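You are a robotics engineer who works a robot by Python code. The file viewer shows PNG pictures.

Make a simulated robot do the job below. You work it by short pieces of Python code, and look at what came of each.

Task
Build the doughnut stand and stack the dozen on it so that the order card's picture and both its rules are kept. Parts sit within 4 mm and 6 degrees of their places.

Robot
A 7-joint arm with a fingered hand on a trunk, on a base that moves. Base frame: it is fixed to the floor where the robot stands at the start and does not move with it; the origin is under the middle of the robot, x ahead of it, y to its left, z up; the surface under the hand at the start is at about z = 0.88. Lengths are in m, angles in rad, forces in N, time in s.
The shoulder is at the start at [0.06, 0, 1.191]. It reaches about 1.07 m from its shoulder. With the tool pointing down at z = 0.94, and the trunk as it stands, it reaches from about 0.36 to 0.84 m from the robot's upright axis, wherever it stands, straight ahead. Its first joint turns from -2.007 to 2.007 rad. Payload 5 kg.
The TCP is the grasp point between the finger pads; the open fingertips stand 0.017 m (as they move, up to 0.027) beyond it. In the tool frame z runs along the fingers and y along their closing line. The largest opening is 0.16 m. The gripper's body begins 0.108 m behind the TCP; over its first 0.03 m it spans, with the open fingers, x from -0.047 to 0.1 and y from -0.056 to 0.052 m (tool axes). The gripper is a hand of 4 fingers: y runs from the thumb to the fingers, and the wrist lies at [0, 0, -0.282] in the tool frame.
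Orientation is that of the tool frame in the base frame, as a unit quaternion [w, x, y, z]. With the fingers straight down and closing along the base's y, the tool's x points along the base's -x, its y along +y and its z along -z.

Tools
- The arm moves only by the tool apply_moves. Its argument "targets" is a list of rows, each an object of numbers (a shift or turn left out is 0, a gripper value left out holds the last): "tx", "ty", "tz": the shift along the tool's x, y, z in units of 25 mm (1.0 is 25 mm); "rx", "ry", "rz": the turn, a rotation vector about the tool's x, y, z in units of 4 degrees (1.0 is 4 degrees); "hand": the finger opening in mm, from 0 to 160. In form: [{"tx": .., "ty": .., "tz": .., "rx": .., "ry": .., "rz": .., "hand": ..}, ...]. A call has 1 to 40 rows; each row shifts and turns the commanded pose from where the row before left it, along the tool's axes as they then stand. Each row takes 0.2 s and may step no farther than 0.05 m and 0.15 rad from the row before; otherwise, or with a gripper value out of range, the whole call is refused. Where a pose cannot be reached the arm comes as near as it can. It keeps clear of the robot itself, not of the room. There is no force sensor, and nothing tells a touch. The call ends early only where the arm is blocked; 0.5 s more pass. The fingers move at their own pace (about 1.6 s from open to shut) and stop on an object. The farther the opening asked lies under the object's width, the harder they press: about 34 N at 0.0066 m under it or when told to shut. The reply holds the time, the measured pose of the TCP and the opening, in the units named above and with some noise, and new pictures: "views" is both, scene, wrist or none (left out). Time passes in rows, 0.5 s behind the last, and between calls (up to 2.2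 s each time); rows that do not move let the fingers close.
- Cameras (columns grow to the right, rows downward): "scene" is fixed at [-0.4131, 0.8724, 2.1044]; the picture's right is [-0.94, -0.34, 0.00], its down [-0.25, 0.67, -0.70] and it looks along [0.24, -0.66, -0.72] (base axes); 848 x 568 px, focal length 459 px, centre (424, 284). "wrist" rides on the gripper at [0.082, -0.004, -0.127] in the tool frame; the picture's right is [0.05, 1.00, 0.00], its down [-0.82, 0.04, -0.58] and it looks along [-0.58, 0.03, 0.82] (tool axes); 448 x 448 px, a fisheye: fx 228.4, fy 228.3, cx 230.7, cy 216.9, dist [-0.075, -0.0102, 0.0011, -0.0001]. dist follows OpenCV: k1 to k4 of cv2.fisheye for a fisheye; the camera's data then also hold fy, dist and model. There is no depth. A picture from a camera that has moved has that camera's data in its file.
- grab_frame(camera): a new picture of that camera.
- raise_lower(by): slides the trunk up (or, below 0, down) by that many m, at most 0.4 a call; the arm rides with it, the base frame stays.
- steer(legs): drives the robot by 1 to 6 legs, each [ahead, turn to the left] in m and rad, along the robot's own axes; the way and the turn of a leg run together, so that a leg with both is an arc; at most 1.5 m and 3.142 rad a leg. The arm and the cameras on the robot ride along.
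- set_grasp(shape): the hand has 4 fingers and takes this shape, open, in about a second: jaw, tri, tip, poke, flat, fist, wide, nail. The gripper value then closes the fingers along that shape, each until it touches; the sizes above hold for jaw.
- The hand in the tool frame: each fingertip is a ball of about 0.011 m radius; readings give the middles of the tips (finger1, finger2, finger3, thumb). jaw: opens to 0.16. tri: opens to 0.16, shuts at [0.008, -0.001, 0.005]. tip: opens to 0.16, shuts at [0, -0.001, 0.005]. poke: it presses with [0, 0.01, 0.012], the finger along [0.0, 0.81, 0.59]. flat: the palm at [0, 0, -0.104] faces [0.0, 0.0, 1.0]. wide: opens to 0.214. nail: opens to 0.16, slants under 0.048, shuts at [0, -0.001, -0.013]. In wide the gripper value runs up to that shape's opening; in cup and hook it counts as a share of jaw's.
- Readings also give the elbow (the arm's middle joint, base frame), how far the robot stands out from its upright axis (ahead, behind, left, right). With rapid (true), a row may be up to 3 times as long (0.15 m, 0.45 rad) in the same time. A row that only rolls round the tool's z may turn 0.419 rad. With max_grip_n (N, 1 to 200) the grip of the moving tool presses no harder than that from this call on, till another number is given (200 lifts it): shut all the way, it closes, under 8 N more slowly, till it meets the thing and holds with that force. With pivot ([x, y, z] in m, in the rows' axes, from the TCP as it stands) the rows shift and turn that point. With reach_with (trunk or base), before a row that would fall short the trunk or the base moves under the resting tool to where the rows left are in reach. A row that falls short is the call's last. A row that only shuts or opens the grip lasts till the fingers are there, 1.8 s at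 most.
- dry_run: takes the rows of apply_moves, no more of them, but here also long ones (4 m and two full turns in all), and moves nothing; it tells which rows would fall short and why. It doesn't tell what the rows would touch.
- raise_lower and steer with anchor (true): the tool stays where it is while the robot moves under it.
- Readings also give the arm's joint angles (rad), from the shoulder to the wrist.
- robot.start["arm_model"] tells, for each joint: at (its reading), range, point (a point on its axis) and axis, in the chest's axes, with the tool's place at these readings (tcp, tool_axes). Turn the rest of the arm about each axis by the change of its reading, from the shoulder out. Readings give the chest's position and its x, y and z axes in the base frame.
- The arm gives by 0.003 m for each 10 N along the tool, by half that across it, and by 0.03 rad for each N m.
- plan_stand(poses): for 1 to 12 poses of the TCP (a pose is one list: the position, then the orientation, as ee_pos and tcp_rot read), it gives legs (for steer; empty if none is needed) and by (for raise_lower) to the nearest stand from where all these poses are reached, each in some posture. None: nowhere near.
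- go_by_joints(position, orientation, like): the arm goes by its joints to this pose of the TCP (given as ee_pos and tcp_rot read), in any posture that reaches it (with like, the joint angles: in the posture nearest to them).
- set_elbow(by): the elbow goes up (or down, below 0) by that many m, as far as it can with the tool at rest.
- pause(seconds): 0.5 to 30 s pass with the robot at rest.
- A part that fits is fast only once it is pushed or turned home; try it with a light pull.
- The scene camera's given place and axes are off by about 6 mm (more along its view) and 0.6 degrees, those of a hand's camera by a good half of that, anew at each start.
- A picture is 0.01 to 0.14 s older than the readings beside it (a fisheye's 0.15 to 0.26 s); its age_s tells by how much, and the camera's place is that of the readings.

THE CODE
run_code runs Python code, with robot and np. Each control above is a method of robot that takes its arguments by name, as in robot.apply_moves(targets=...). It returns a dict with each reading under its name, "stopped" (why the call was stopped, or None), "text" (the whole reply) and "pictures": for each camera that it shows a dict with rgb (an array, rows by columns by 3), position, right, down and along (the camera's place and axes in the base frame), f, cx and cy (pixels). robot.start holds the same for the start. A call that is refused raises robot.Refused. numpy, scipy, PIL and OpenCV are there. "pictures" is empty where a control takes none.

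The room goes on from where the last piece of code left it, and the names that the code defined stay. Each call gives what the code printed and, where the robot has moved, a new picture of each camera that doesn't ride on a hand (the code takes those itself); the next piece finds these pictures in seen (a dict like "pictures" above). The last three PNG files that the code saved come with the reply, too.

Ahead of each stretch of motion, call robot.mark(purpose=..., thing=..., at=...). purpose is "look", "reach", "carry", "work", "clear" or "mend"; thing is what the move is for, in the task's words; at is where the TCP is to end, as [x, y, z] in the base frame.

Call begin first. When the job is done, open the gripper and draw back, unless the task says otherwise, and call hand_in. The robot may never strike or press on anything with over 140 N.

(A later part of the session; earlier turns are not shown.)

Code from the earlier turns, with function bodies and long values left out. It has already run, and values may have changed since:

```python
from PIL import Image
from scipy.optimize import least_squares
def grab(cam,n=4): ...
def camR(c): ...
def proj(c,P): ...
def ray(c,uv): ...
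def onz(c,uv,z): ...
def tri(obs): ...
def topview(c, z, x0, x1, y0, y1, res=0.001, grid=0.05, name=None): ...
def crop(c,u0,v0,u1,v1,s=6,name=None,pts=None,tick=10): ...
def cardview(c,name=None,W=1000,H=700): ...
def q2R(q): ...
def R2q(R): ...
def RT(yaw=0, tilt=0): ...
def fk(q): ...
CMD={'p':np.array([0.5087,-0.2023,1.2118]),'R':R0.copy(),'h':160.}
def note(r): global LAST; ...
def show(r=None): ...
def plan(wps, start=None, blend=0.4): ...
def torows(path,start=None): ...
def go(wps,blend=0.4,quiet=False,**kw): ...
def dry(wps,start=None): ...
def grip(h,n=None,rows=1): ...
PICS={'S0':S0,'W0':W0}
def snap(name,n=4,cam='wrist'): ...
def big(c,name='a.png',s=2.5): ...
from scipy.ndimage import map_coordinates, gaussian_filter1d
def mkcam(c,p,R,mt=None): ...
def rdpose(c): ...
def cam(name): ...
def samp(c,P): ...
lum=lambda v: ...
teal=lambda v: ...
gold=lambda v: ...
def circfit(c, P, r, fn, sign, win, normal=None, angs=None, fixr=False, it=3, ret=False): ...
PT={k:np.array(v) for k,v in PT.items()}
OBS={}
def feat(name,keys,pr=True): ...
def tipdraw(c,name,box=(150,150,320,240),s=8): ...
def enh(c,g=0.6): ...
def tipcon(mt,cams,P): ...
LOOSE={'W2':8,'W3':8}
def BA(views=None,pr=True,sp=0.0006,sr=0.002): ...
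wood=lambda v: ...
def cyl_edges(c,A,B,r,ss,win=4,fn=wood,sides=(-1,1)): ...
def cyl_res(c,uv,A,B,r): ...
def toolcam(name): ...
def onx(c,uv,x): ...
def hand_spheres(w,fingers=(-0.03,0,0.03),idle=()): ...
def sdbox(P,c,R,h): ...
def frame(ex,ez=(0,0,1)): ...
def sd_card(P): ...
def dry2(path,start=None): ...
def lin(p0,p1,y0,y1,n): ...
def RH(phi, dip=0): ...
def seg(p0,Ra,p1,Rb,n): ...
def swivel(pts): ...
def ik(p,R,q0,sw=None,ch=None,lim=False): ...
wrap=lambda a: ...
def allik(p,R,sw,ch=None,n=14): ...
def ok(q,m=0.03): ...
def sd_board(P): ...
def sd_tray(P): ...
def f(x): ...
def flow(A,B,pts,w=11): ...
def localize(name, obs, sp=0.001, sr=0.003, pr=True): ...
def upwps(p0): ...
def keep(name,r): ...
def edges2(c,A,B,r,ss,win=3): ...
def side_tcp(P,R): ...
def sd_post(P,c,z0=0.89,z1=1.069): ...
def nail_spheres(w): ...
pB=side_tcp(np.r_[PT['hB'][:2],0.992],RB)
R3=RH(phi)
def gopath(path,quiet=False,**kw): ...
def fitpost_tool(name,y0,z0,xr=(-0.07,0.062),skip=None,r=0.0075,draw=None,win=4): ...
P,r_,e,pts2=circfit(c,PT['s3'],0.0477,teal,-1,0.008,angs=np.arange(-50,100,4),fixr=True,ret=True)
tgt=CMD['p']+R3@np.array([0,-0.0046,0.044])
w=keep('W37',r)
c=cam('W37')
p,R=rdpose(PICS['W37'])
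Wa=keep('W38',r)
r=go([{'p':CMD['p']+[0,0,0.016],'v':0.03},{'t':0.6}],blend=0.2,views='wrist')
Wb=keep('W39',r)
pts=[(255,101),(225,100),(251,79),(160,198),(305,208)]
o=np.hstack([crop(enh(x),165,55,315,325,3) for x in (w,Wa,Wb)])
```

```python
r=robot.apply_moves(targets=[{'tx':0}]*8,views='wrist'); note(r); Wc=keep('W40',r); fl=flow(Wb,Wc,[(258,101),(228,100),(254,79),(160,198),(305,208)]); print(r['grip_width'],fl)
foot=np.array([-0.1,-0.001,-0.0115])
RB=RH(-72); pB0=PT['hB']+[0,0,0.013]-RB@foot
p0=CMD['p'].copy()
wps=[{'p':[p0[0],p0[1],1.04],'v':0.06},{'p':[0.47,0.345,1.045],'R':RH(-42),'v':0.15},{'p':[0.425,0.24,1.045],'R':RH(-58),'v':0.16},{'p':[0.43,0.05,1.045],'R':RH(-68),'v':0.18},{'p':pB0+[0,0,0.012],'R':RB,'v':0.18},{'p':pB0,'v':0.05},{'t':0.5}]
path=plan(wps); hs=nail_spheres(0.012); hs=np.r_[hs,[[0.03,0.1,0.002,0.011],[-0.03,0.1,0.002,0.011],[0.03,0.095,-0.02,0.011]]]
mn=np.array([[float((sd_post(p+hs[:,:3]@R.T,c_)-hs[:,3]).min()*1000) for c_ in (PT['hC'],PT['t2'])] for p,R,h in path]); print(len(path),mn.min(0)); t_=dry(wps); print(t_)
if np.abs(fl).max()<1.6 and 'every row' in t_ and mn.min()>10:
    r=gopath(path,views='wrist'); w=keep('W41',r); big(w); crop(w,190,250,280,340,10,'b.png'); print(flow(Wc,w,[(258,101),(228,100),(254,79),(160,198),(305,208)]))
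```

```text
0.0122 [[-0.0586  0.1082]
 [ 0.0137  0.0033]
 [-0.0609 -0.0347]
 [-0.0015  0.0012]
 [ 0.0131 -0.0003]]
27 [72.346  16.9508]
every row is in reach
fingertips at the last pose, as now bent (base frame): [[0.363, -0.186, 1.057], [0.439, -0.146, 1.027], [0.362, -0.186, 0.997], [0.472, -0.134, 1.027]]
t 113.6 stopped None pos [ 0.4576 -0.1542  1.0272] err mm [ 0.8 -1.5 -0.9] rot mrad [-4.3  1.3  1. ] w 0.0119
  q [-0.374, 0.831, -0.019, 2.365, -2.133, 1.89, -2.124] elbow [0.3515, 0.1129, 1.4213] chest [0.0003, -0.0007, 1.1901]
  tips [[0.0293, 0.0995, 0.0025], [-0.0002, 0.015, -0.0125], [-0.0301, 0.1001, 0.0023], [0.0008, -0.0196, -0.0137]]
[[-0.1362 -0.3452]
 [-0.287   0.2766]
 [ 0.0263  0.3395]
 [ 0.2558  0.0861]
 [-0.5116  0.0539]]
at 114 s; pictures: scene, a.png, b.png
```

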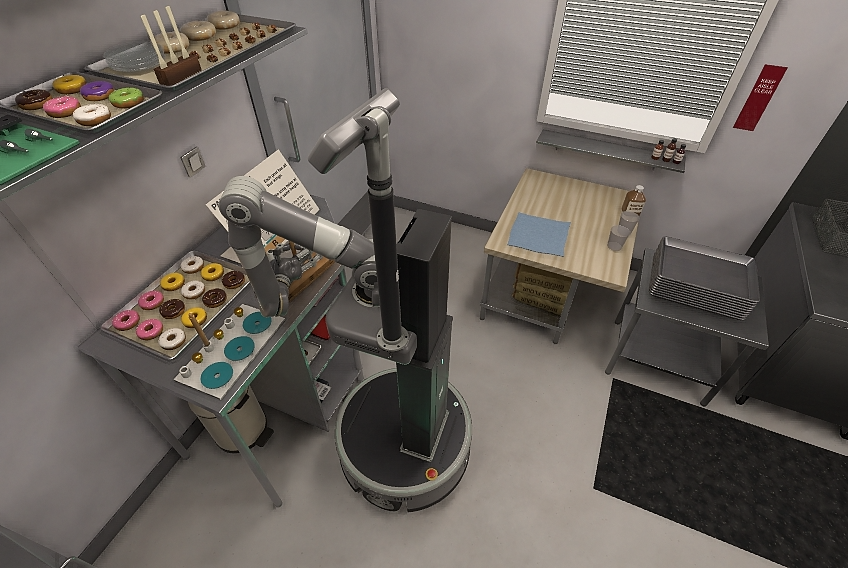

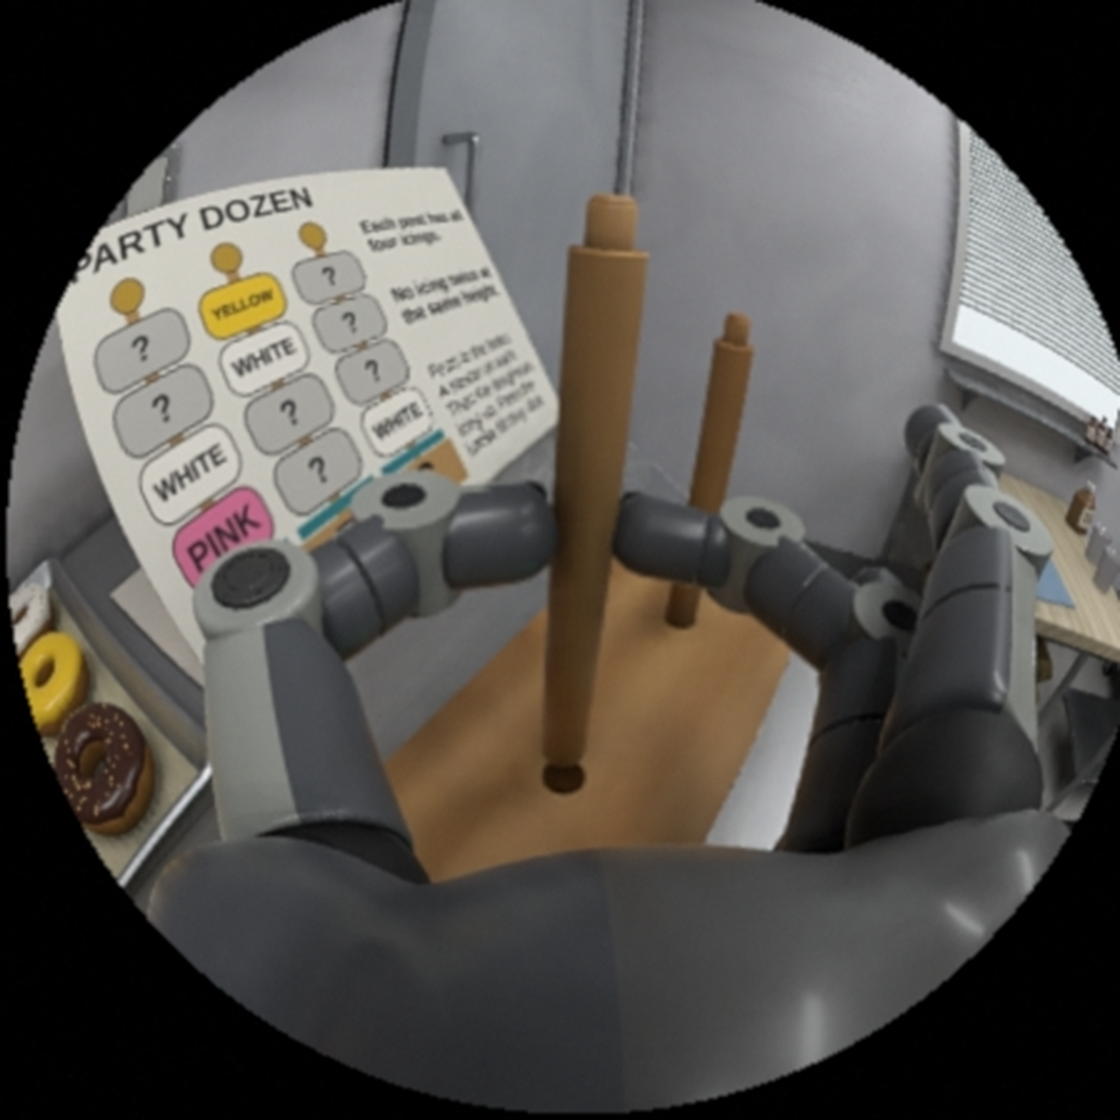

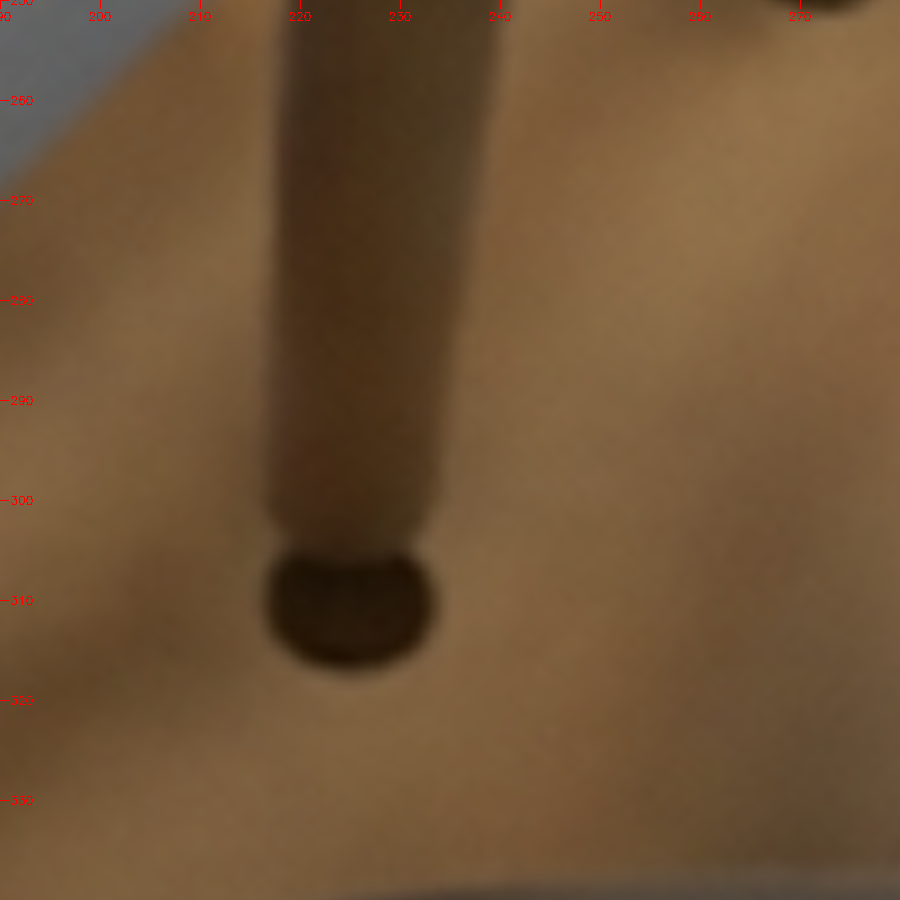

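```python
def onzt(c,uv,z):
    d=ray(c,np.array(uv,float)); return c['position']+d*(z-c['position'][2])/d[2]
def edge_v(c,u,v0,v1,fn=lum):
    vs=np.linspace(v0,v1,81); im=c['rgb'].astype(float)
    val=np.mean([np.stack([map_coordinates(im[...,j],[vs,np.full_like(vs,u+du)],order=1) for j in range(3)],-1) for du in (-1.5,0,1.5)],0)
    g=np.linalg.norm(gaussian_filter1d(val,3,axis=0,order=1,mode='nearest'),axis=1); w=np.clip(g-0.55*g.max(),0,None); return float(w@vs/w.sum())
def foot_vs_hole(name,key,phi,ush,vsh,uf,vf,uvh):
    ct=toolcam(name); c=cam(name); p,R=rdpose(PICS[name]); c=mkcam(PICS[name],p,R)
    vs=edge_v(ct,ush,vsh-3,vsh+3); vb=edge_v(ct,uf,vf-3,vf+3)
    xs=onzt(ct,(ush,vs),-0.0115)[0]; xf=xs-LEN
    F=onx(ct,np.array([uf,vb]),xf); 
    at=fitpost_tool(name,-0.001,-0.012,xr=(xf+0.012,0.05),skip=(-0.015,0.02)); a=at(xf); uvc=proj(ct,a); yf=onx(ct,uvc,xf)[1]*1.0
    F=np.array([xf,yf,F[2]+0.0068])
    P,r_,e=circfit(c,onz(c,uvh,PT[key][2]),0.008,lum,1,0.002,angs=np.arange(phi+180-90,phi+180+91,5),fixr=True)
    Fw=p+R@F; d=R.T@(P-Fw); print('top v',round(vs,2),'foot v',round(vb,2),'foot tool',F,'hole-foot in tool (x,y,z) mm',np.round(d*1e3,1),'hole vs model',np.round((P-PT[key])*1e3,1),e); return d,F
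LEN=0.175
d1,F1=foot_vs_hole('W32','hC',62,244.5,62,225.3,299,(225,299.6))
d,F=foot_vs_hole('W41','hB',-72,244.5,77.7,225,306.3,(225.2,310.3))
```

```text
W32 low [-0.0752 -0.0013 -0.0112] mid [ 0.     -0.0012 -0.0136] high [ 0.05   -0.0011 -0.0152] res 0.1472607252418141
top v 62.43 foot v 299.06 foot tool [-0.0872 -0.0013 -0.0095] hole-foot in tool (x,y,z) mm [-12.6  -0.1   1. ] hole vs model [0.5 3.  0. ] 0.00012110588712199201
W41 low [-0.0838 -0.0016 -0.0115] mid [ 0.     -0.001  -0.0148] high [ 0.05   -0.0007 -0.0167] res 0.11647421384685204
top v 77.59 foot v 306.35 foot tool [-0.0958 -0.0017 -0.0119] hole-foot in tool (x,y,z) mm [-16.3   0.9  -1.3] hole vs model [-0.1 -0.5  0. ] 9.727812626949238e-05
at 114 s; pictures: none, as the robot has not moved
```

```python
p0=CMD['p'].copy(); corr=RB@np.array([0,0.0007,-0.0015])
r=go([{'p':p0+corr+[0,0,-0.010],'v':0.025},{'p':p0+corr+[0,0,-0.026],'v':0.022},{'t':0.2}],blend=0.2,views='wrist'); w2=keep('W42',r)
fl=flow(w,w2,[(258,101),(228,100),(254,79)]); print(fl)
if np.abs(fl[:,1]).max()<2:
    r=go([{'p':CMD['p']+[0,0,-0.0165],'v':0.025},{'t':0.2}],blend=0.2,views='wrist'); w3=keep('W43',r); print(flow(w2,w3,[(258,101),(228,100),(254,79)]))
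else: w3=w2
Image.fromarray(np.hstack([crop(x,190,50,290,330,3) for x in (w2,w3)])).save('a.png')
```

```text
t 115.7 stopped None pos [ 0.4575 -0.1516  1.0008] err mm [ 1.9 -0.1 -1.3] rot mrad [-3.1  0.5  2.2] w 0.0002
  q [-0.375, 0.913, -0.016, 2.33, -2.126, 1.89, -2.079] elbow [0.3631, 0.1215, 1.3961] chest [0.0003, -0.0006, 1.1901]
  tips [[0.0303, 0.1197, -0.0107], [0.0002, 0.0069, -0.0117], [-0.03, 0.1204, -0.0111], [-0.0003, -0.013, -0.0134]]
[[ 0.2351 -5.8533]
 [16.0165 -0.4289]
 [-1.5795 19.9745]]
at 116 s; pictures: scene, a.png
```

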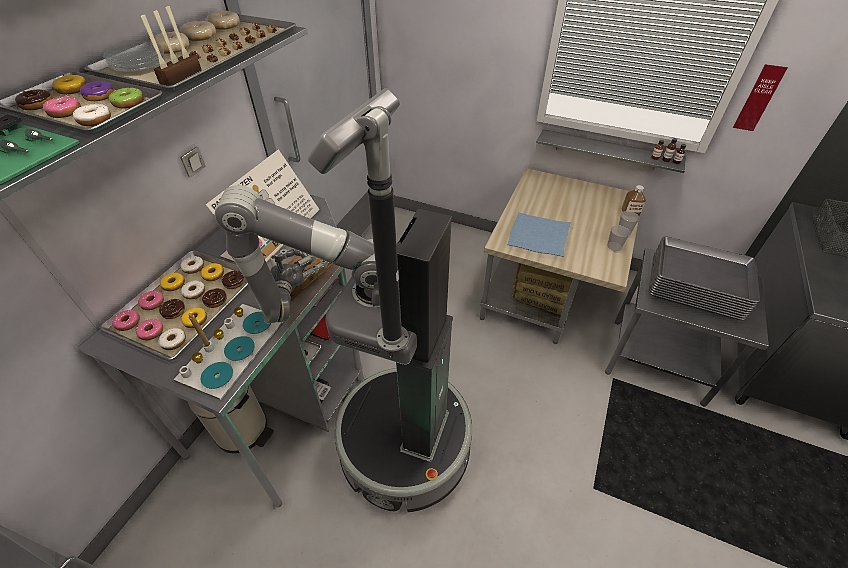

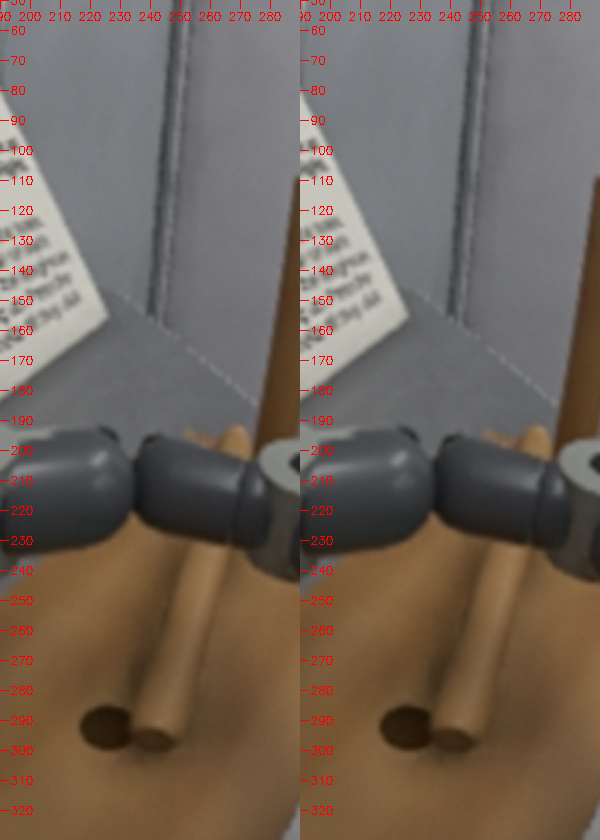

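```python
W44=snap('W44',2); big(W44); S5=snap('S5',4,'scene'); crop(S5,250,190,380,300,8,'b.png')
```

```text
at 116 s; pictures: a.png, b.png
```

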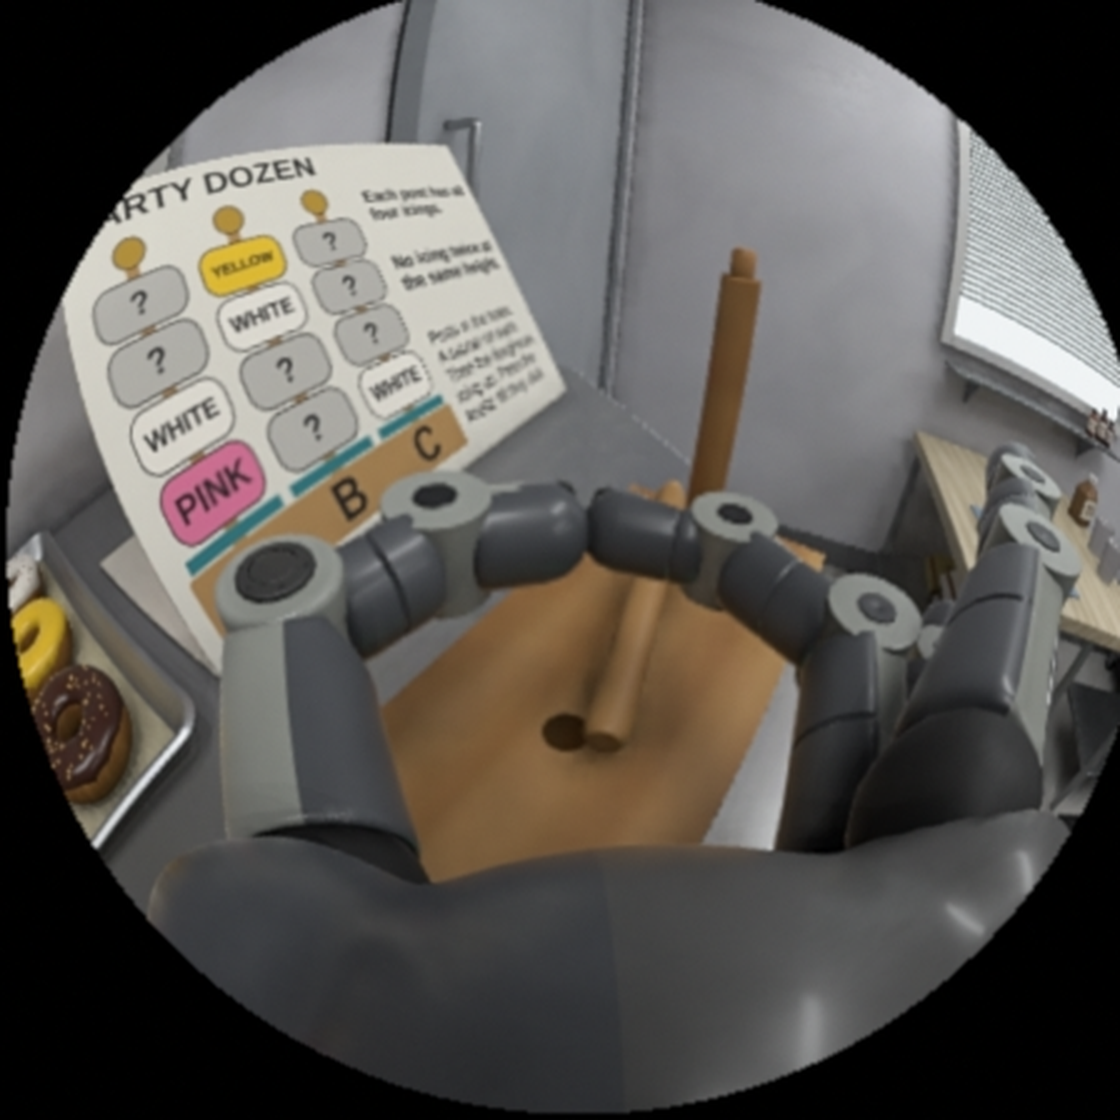

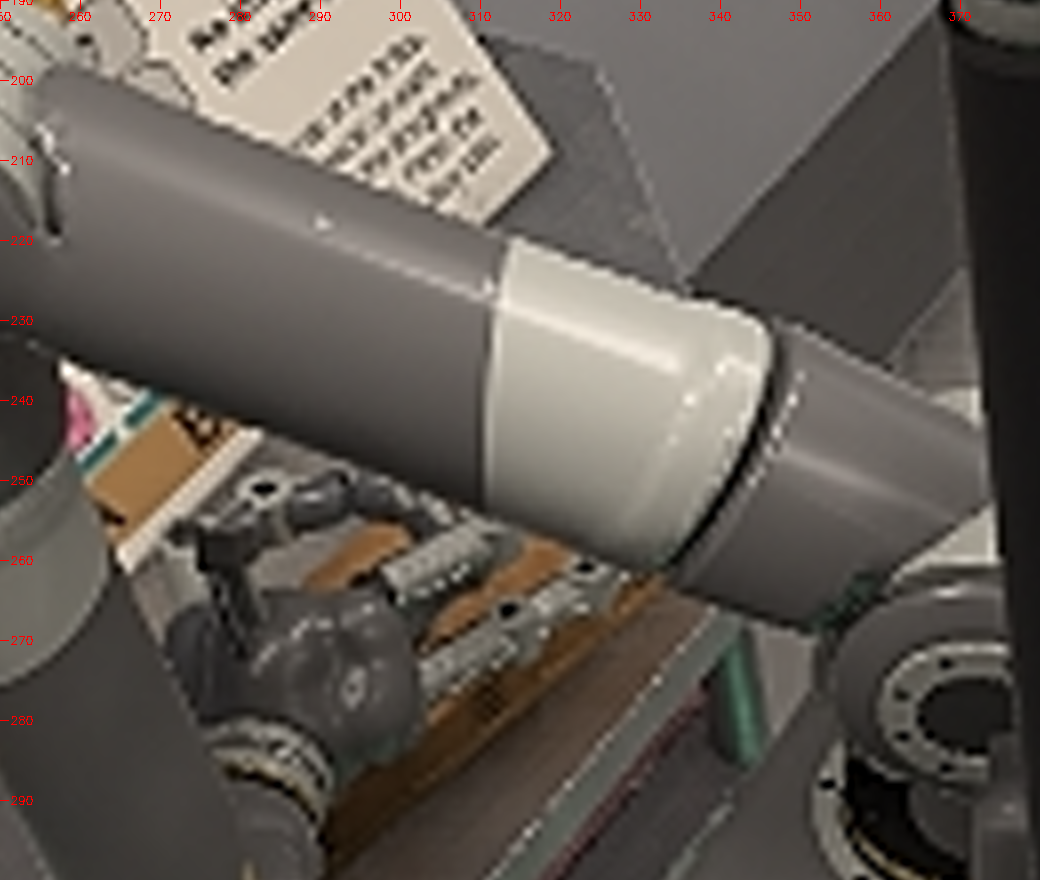

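```python
c=cam('W44'); p,R=rdpose(W44)
P,r_,e=circfit(c,onz(c,(226.3,292.7),0.9151),0.008,lum,1,0.002,angs=np.r_[np.arange(-72,-72+200,5)],fixr=True); print('hole',P,'in tool',R.T@(P-p),'foot was',F,e)
c=localize('W44',{'hB':proj(c,P)})
zp=0.9226
A=onz(c,(241.3,295.5),zp); B=onz(c,(269,194.5),zp); print(A,B,np.linalg.norm(A-B))
Ee=edges2(c,A,B,0.0075,np.linspace(0.08,0.45,14),win=2.5)
o=least_squares(lambda x:np.r_[cyl_res(c,Ee,np.r_[x[0],A[1],zp],np.r_[x[1],B[1],zp],0.0075),(x[1]-B[0])/0.001],[A[0],B[0]],loss='cauchy',f_scale=0.5,x_scale=0.001); A[0],B[0]=o.x; pd=(B-A)/np.linalg.norm(B-A); PA=A.copy()
print(A,B,np.degrees(np.arctan2(pd[1],pd[0])),'post C along',(PT['hC']-A)@pd,'lateral',(PT['hC']-A)@np.array([-pd[1],pd[0],0]))
print('post C top',onzt(c,(297.5,99.5),1.0)*0,tri([(c,np.array([297.3,99.3])),(cam('W35'),np.array([228,233.5]))]))
crop(c,200,180,300,310,8,'a.png',pts=Ee)
```

```text
hole [ 0.4556 -0.1418  0.9151] in tool [-0.0857 -0.0014 -0.0102] foot was [-0.0958 -0.0017 -0.0119] 8.709532273335797e-05
W44 pose d [-1.2  0.1 -0.3  0.1  0.8  0.1] res [0.1 0. ]
[ 0.4397 -0.1379  0.9226] [ 0.4502 -0.3153  0.9226] 0.17777877931901517
[ 0.4406 -0.1379  0.9226] [ 0.4503 -0.3153  0.9226] -86.87778537969774 post C along 0.11023716567686695 lateral -0.017128605756729202
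post C top [ 0. -0.  0.] (array([ 0.4296, -0.2484,  1.067 ]), [array([0.26, 0.08]), array([ 0.28, -0.05])])
at 116 s; pictures: a.png
```

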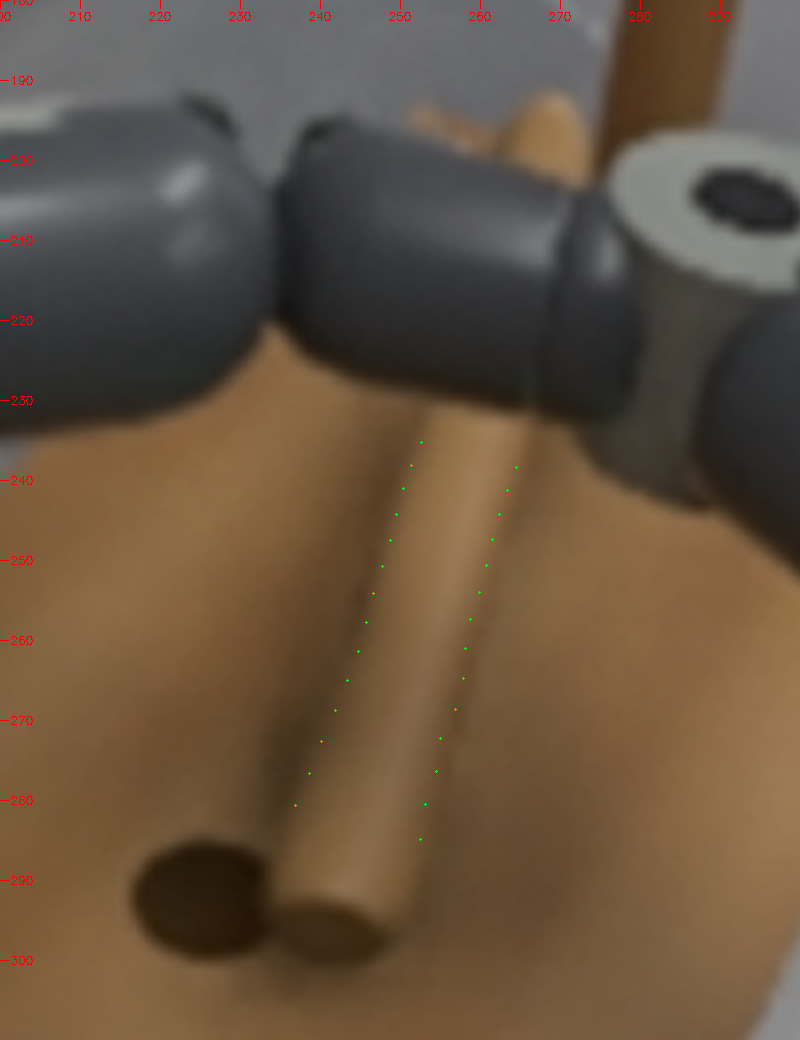

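```python
c=cam('W33'); p,R=rdpose(PICS['W33']); c=mkcam(PICS['W33'],p,R)
P,r_,e=circfit(c,onz(c,(225.5,285),0.9152),0.008,lum,1,0.002,angs=np.arange(62+180-90,62+180+91,5),fixr=True); print('post1 inserted: hole in tool',R.T@(P-p),'foot est',F1,e)
s1=0.036; y1=np.degrees(np.arctan2(pd[1],pd[0])); R1=RT(y1); G1=PA+pd*s1-R1@np.array([0,-0.001,0]); G1[2]=0.9151-0.004; print(G1,y1)
p0=CMD['p'].copy()
wps=[{'h':26.,'t':0.2,'p':p0+[0,0.004,0.01]},{'p':[0.462,-0.12,1.045],'R':RT(95,-70),'w':0.72,'v':0.12},{'p':[0.475,-0.085,1.05],'R':RT(45,-25),'w':0.72},{'p':[0.47,-0.10,1.02],'R':RT(-25,-3),'w':0.72},{'p':[0.45,-0.145,0.975],'R':RT(y1+8),'w':0.72},{'p':G1+[0,0.002,0.035],'R':R1,'v':0.07},{'t':0.5}]
path=plan(wps); print(len(path)); q=np.array(LAST['joint angles']); mn=[]
hs=nail_spheres(0.026); hs=np.r_[hs[:-3],[[-0.037,y,z,0.013] for y in (-0.03,0,0.03) for z in (-0.14,-0.16)],[[0,0,-0.22,0.055],[0,0,-0.282,0.065]]]
for p,R,h in path+[(G1,R1,26)]:
    q,e=ik(p,R,q); P=p+hs[:,:3]@R.T
    mn.append([round(float((sd_post(P,PT['hC'],z1=1.067)-hs[:,3]).min()*1000)),round(float((sd_card(P)-hs[:,3]).min()*1000)),round(q[5],2),round(q[6],2)])
print(np.array(mn).T); print(dry(wps))
```

```text
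post1 inserted: hole in tool [-0.0762 -0.002  -0.0093] foot est [-0.0872 -0.0013 -0.0095] 0.00017015283288280593
[ 0.4436 -0.1738  0.9111] -86.87778537969774
35
[[ 73.    78.    88.   100.   111.   119.   126.   133.   135.   136.   137.   138.   137.   132.   123.   112.   101.    90.    81.    73.    68.
   65.    62.    62.    63.    63.    56.    51.    45.    38.    31.    26.    26.    26.    26.    19.  ]
 [154.   158.   162.   166.   168.   167.   165.   164.   163.   163.   164.   166.   168.   172.   178.   185.   190.   193.   196.   197.   186.
  169.   150.   129.   110.    96.    87.    83.    79.    75.    72.    70.    70.    70.    70.    52.  ]
 [  1.89   1.87   1.81   1.74   1.69   1.65   1.62   1.59   1.56   1.54   1.51   1.48   1.45   1.42   1.38   1.33   1.28   1.23   1.17   1.1    1.03
    0.97   0.93   0.89   0.86   0.82   0.79   0.76   0.73   0.7    0.68   0.66   0.66   0.66   0.66   0.56]
 [ -2.09  -2.12  -2.19  -2.29  -2.37  -2.41  -2.43  -2.44  -2.46  -2.47  -2.48  -2.49  -2.47  -2.41  -2.31  -2.21  -2.11  -2.    -1.9   -1.8   -1.7
   -1.59  -1.46  -1.34  -1.21  -1.08  -0.96  -0.83  -0.75  -0.72  -0.7   -0.69  -0.69  -0.69  -0.69  -0.67]]
every row is in reach
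fingertips at the last pose, as now bent (base frame): [[0.562, -0.135, 0.956], [0.451, -0.172, 0.957], [0.566, -0.195, 0.956], [0.431, -0.173, 0.959]]
at 116 s; pictures: scene
```

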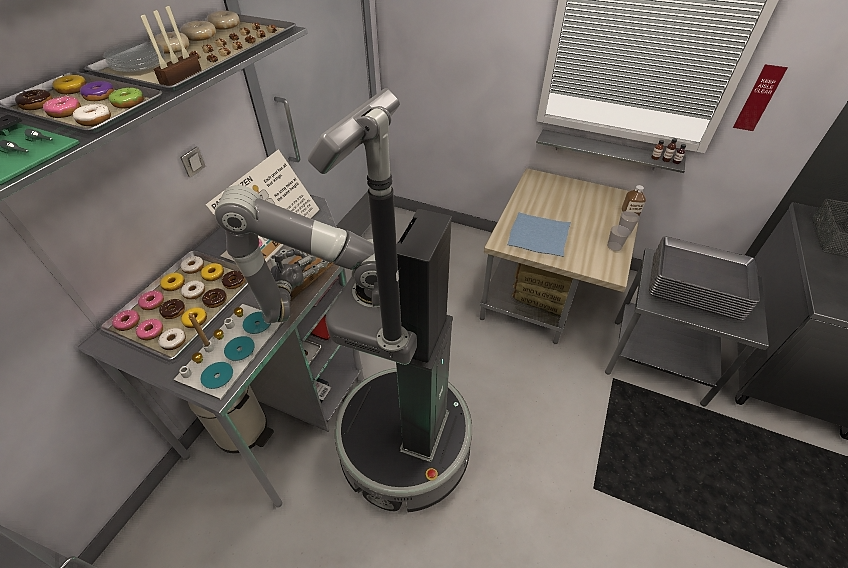

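```python
robot.mark(purpose='mend',thing='post 3, fallen on the board',at=[float(v) for v in G1])
r=gopath(path,views='wrist'); W45=snap('W45',3); big(W45)
c=cam('W45'); ob={}
for k in ('hA','hB'):
    P,r_,e=circfit(c,PT[k],0.008,lum,1,0.004); print(k,P-PT[k],r_,e); ob[k]=proj(c,P)
crop(c,170,100,300,300,5,'b.png',pts=proj(c,np.linspace(PA,PA+pd*0.175,10)))
```

```text
t 122.8 stopped None pos [ 0.4438 -0.1714  0.9449] err mm [ 0.2  0.4 -1.2] rot mrad [-1.3 -4.3  0.7] w 0.0246
  q [0.363, 0.372, -0.063, 2.208, -0.126, 0.649, -0.679] elbow [0.226, -0.0652, 1.5382] chest [0.0008, 0.0003, 1.1907]
  tips [[0.0298, 0.1248, -0.015], [-0.0004, 0.0231, -0.0123], [-0.0303, 0.1247, -0.0155], [-0.0002, -0.0255, -0.014]]
hA [0.0002 0.0016 0.    ] 0.00832452313354867 5.1579476015136544e-05
hB [-0.0001  0.0011  0.    ] 0.008275847545810953 0.00011132224544224863
at 123 s; pictures: scene, a.png, b.png
```

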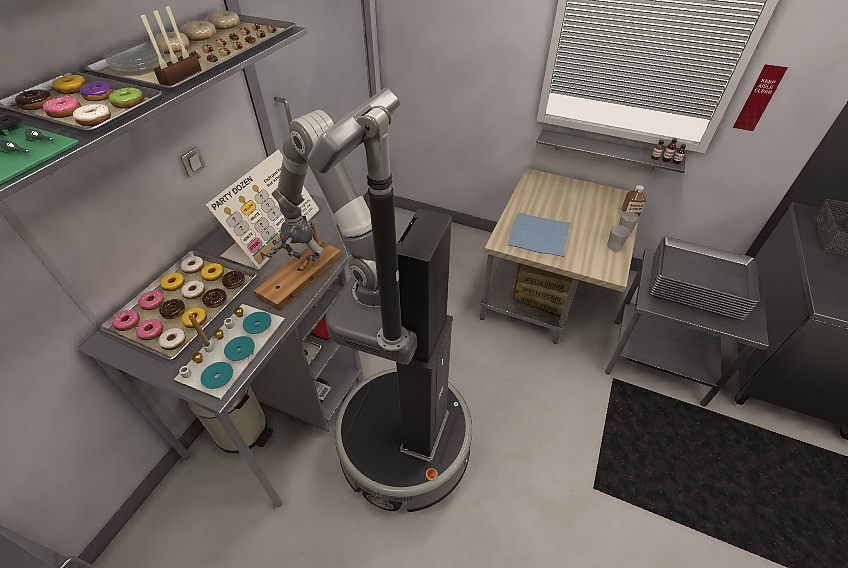

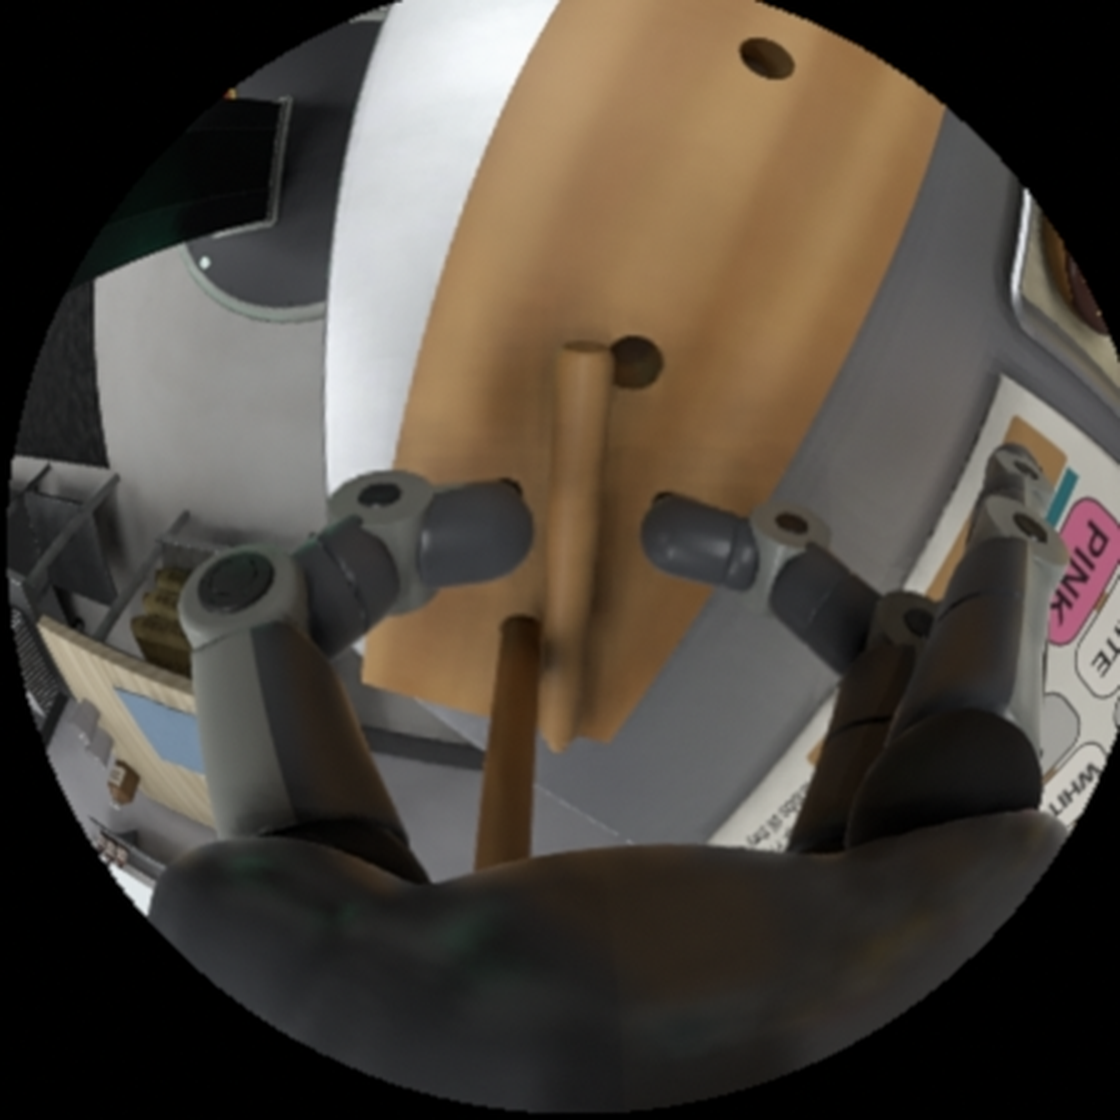

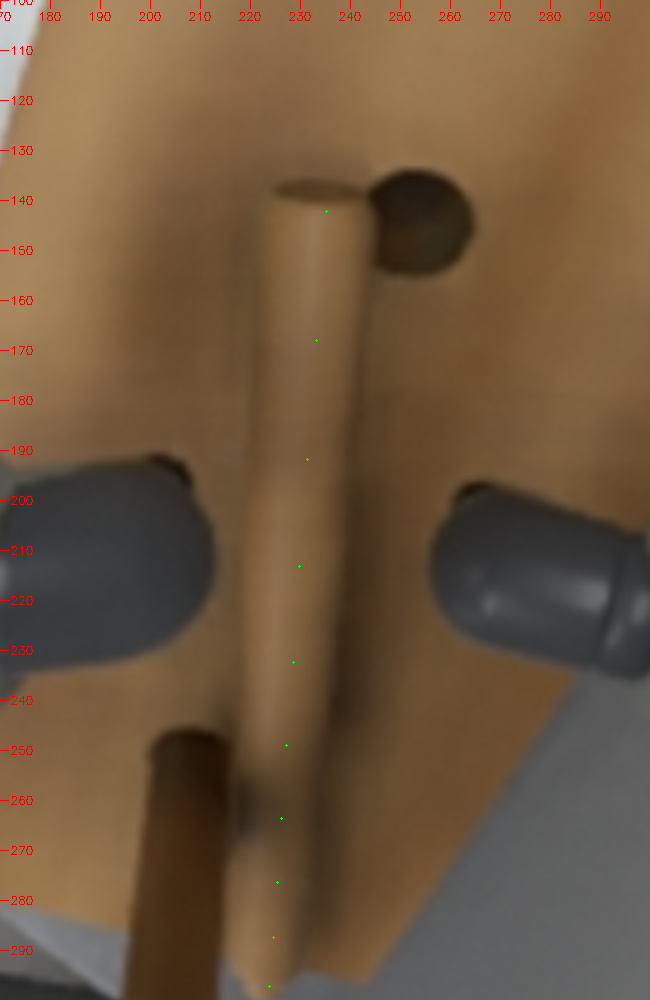

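```python
G1=G1+R1@np.array([0,-0.0013,0]); G1[2]=0.912
r=go([{'p':G1+[0,0,0.018],'v':0.05},{'p':G1,'v':0.03},{'t':0.3}],views='wrist'); Wa=keep('W46',r)
r=robot.apply_moves(targets=[{'hand':0},{'tx':0},{'tx':0}],max_grip_n=5,views='wrist'); CMD['h']=0.; note(r); show(r); Wb=keep('W47',r)
Image.fromarray(np.hstack([crop(enh(x),170,120,310,330,4) for x in (Wa,Wb)])).save('a.png')
```

```text
t 124.9 stopped None pos [ 0.4429 -0.1733  0.9137] err mm [0.6 0.5 1.7] rot mrad [-4.2 -1.5  0.7] w 0.0265
  q [0.374, 0.442, -0.058, 2.213, -0.094, 0.56, -0.665] elbow [0.2451, -0.0744, 1.523] chest [0.0003, 0.0005, 1.1908]
  tips [[0.0298, 0.1248, -0.015], [-0.0004, 0.0231, -0.0123], [-0.0303, 0.1247, -0.0155], [-0.0002, -0.0255, -0.014]]
t 126.0 stopped None pos [ 0.4434 -0.1736  0.9132] err mm [1.1 0.2 1.2] rot mrad [-4.1 -4.4  0.7] w 0.0145
  q [0.375, 0.442, -0.056, 2.213, -0.093, 0.559, -0.667] elbow [0.2456, -0.0737, 1.5225] chest [0.0005, 0.0005, 1.1907]
  tips [[0.0298, 0.1228, -0.0127], [-0.0004, 0.0162, -0.0127], [-0.03, 0.1243, -0.0141], [-0.0004, -0.0206, -0.0154]]
at 126 s; pictures: scene, a.png
```

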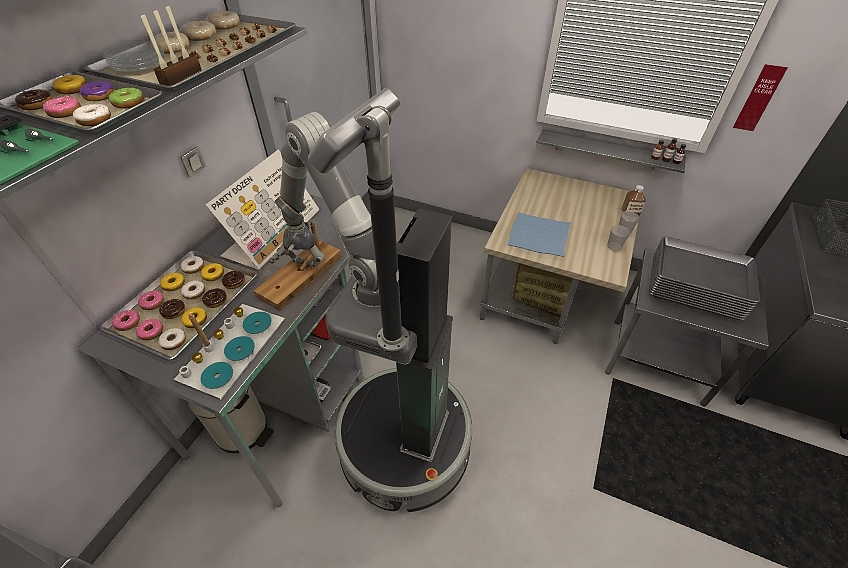

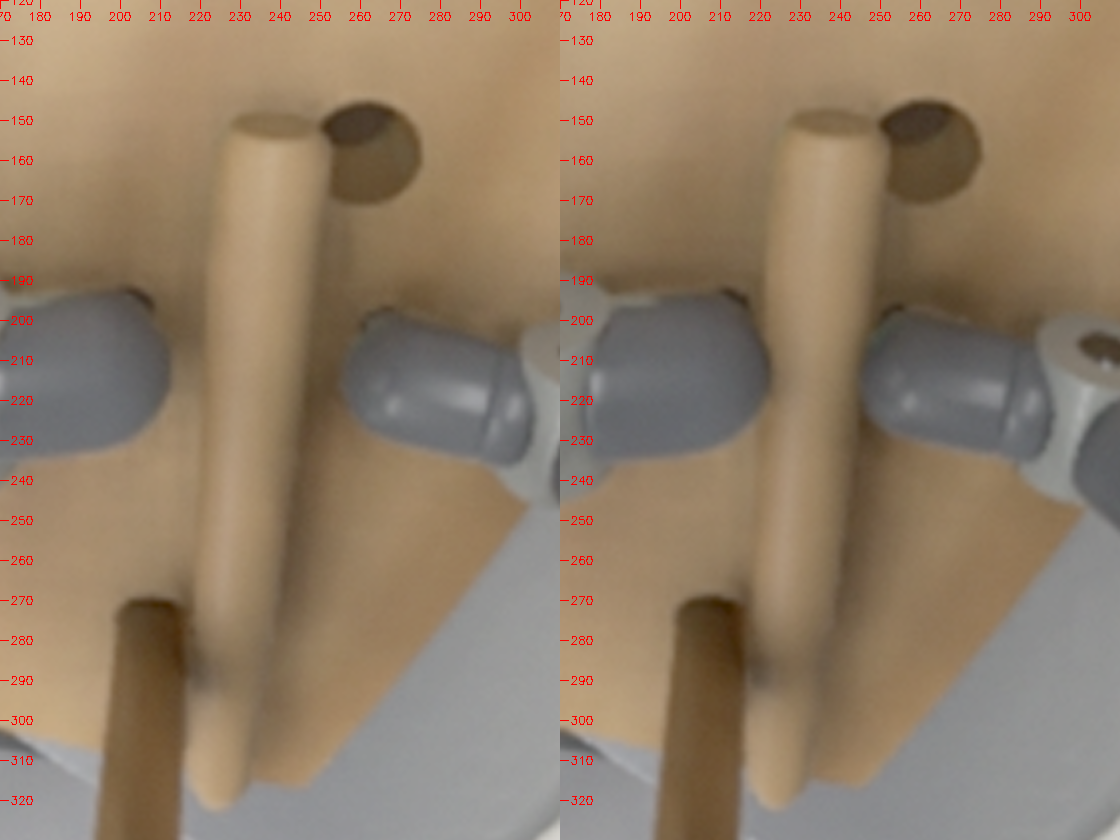

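```python
robot.mark(purpose='mend',thing='post 3, drawn clear of post 1',at=[0.505,-0.021,0.915])
zz=0.9158; p0=CMD['p'].copy()
wps=[{'t':0.4},{'p':[p0[0],p0[1],zz],'t':0.3},{'p':[0.445,-0.10,zz],'R':RT(-87),'v':0.06},{'p':[0.468,-0.055,zz],'R':RT(-104),'v':0.06,'w':0.4},{'p':[0.505,-0.021,zz],'R':RT(-131),'v':0.06,'w':0.4},{'p':[0.505,-0.021,0.9142],'t':0.2},{'t':0.3}]
r=go(wps,views='wrist'); w=keep('W48',r); big(w)
```

```text
t 131.2 stopped None pos [ 0.5049 -0.0214  0.9128] err mm [-0.1 -0.4 -1.4] rot mrad [0.  0.  3.2] w 0.0112
  q [-0.157, 0.494, -0.232, 2.133, 0.054, 0.623, 0.319] elbow [0.2755, 0.0241, 1.5164] chest [0.0006, 0.0004, 1.1908]
  tips [[0.0296, 0.1005, 0.0029], [-0.0002, 0.0147, -0.0124], [-0.0303, 0.1002, 0.0024], [0.0001, -0.0197, -0.0138]]
at 131 s; pictures: scene, a.png
```

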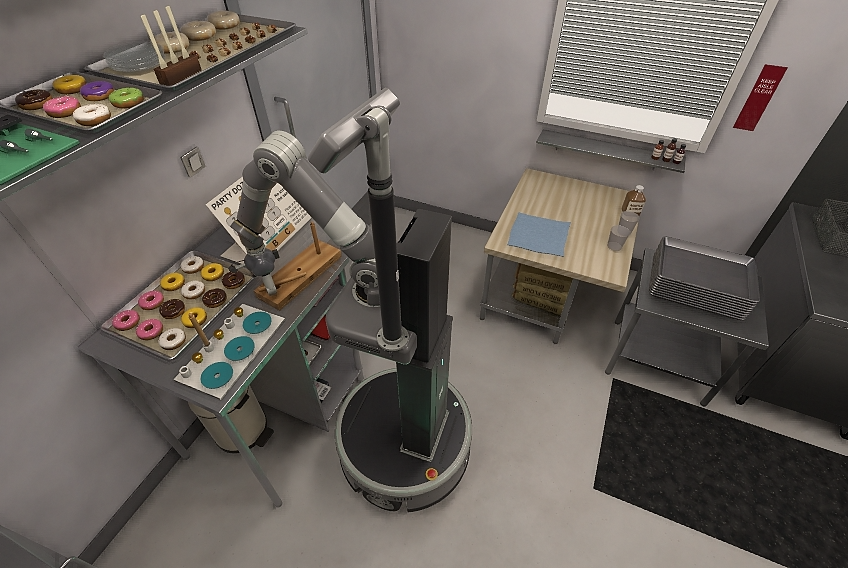

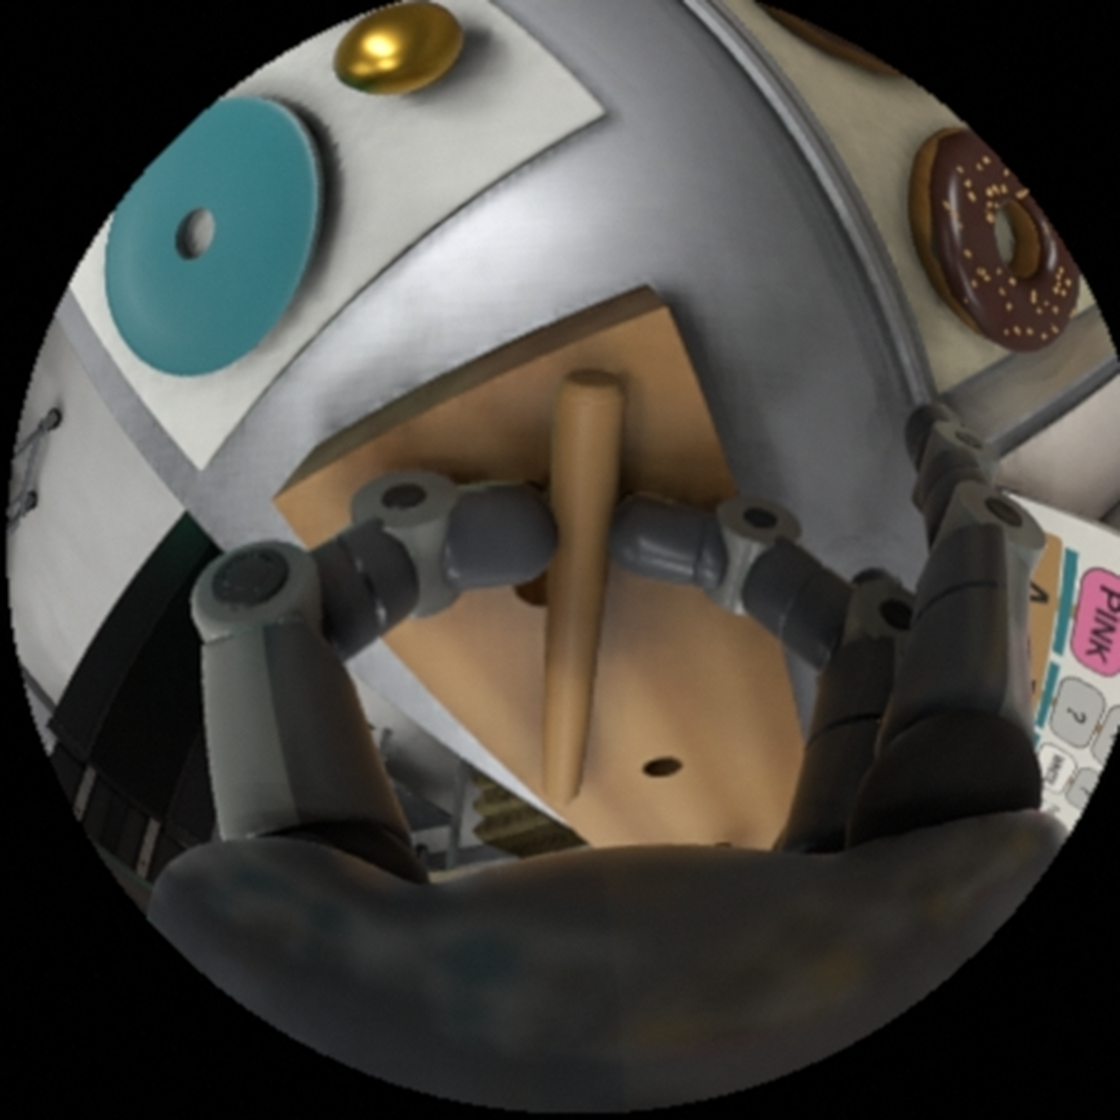

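```python
R2=RT(49); pd2=R2[:,0]; G2=CMD['p']+pd2*(0.087-0.037); G2[2]=0.9128; print(G2)
robot.mark(purpose='mend',thing='post 3, regripped at its middle',at=[float(v) for v in G2])
p0=CMD['p'].copy()
wps=[{'h':25.,'t':0.5},{'t':0.3},{'p':p0+[0,0,0.03],'v':0.06},{'p':(p0+G2)/2+[0,0,0.048],'R':RT(-41),'w':0.72},{'p':G2+[0,0,0.036],'R':R2,'w':0.72},{'t':0.4}]
print(len(plan(wps)),dry(wps).split('\n')[0])
r=go(wps); W49=snap('W49',3); big(W49)
c=cam('W49'); ob={}
for k in ('hB',):
    P,r_,e=circfit(c,PT[k],0.008,lum,1,0.004); print(k,P-PT[k],r_,e); ob[k]=proj(c,P)
crop(c,170,50,300,280,5,'b.png',pts=proj(c,np.linspace(G2-pd2*0.087,G2+pd2*0.088,10)+[0,0,0.0098]))
```

```text
[ 0.4722 -0.0587  0.9128]
33 every row is in reach
t 138.8 stopped None pos [ 0.4718 -0.0586  0.9489] err mm [-0.4  0.1  0.1] rot mrad [ 0.8 -1.8  0.5] w 0.0239
  q [0.536, 0.386, 0.438, 2.218, -0.464, 0.682, -2.489] elbow [0.2228, -0.0754, 1.5356] chest [0.0007, 0.0004, 1.1907]
  tips [[0.0308, 0.1248, -0.0153], [-0.0002, 0.0228, -0.0119], [-0.0303, 0.1248, -0.0154], [-0.001, -0.0253, -0.014]]
hB [-0.0007  0.0003  0.    ] 0.008337304765443988 5.416671096914339e-05
at 139 s; pictures: scene, a.png, b.png
```

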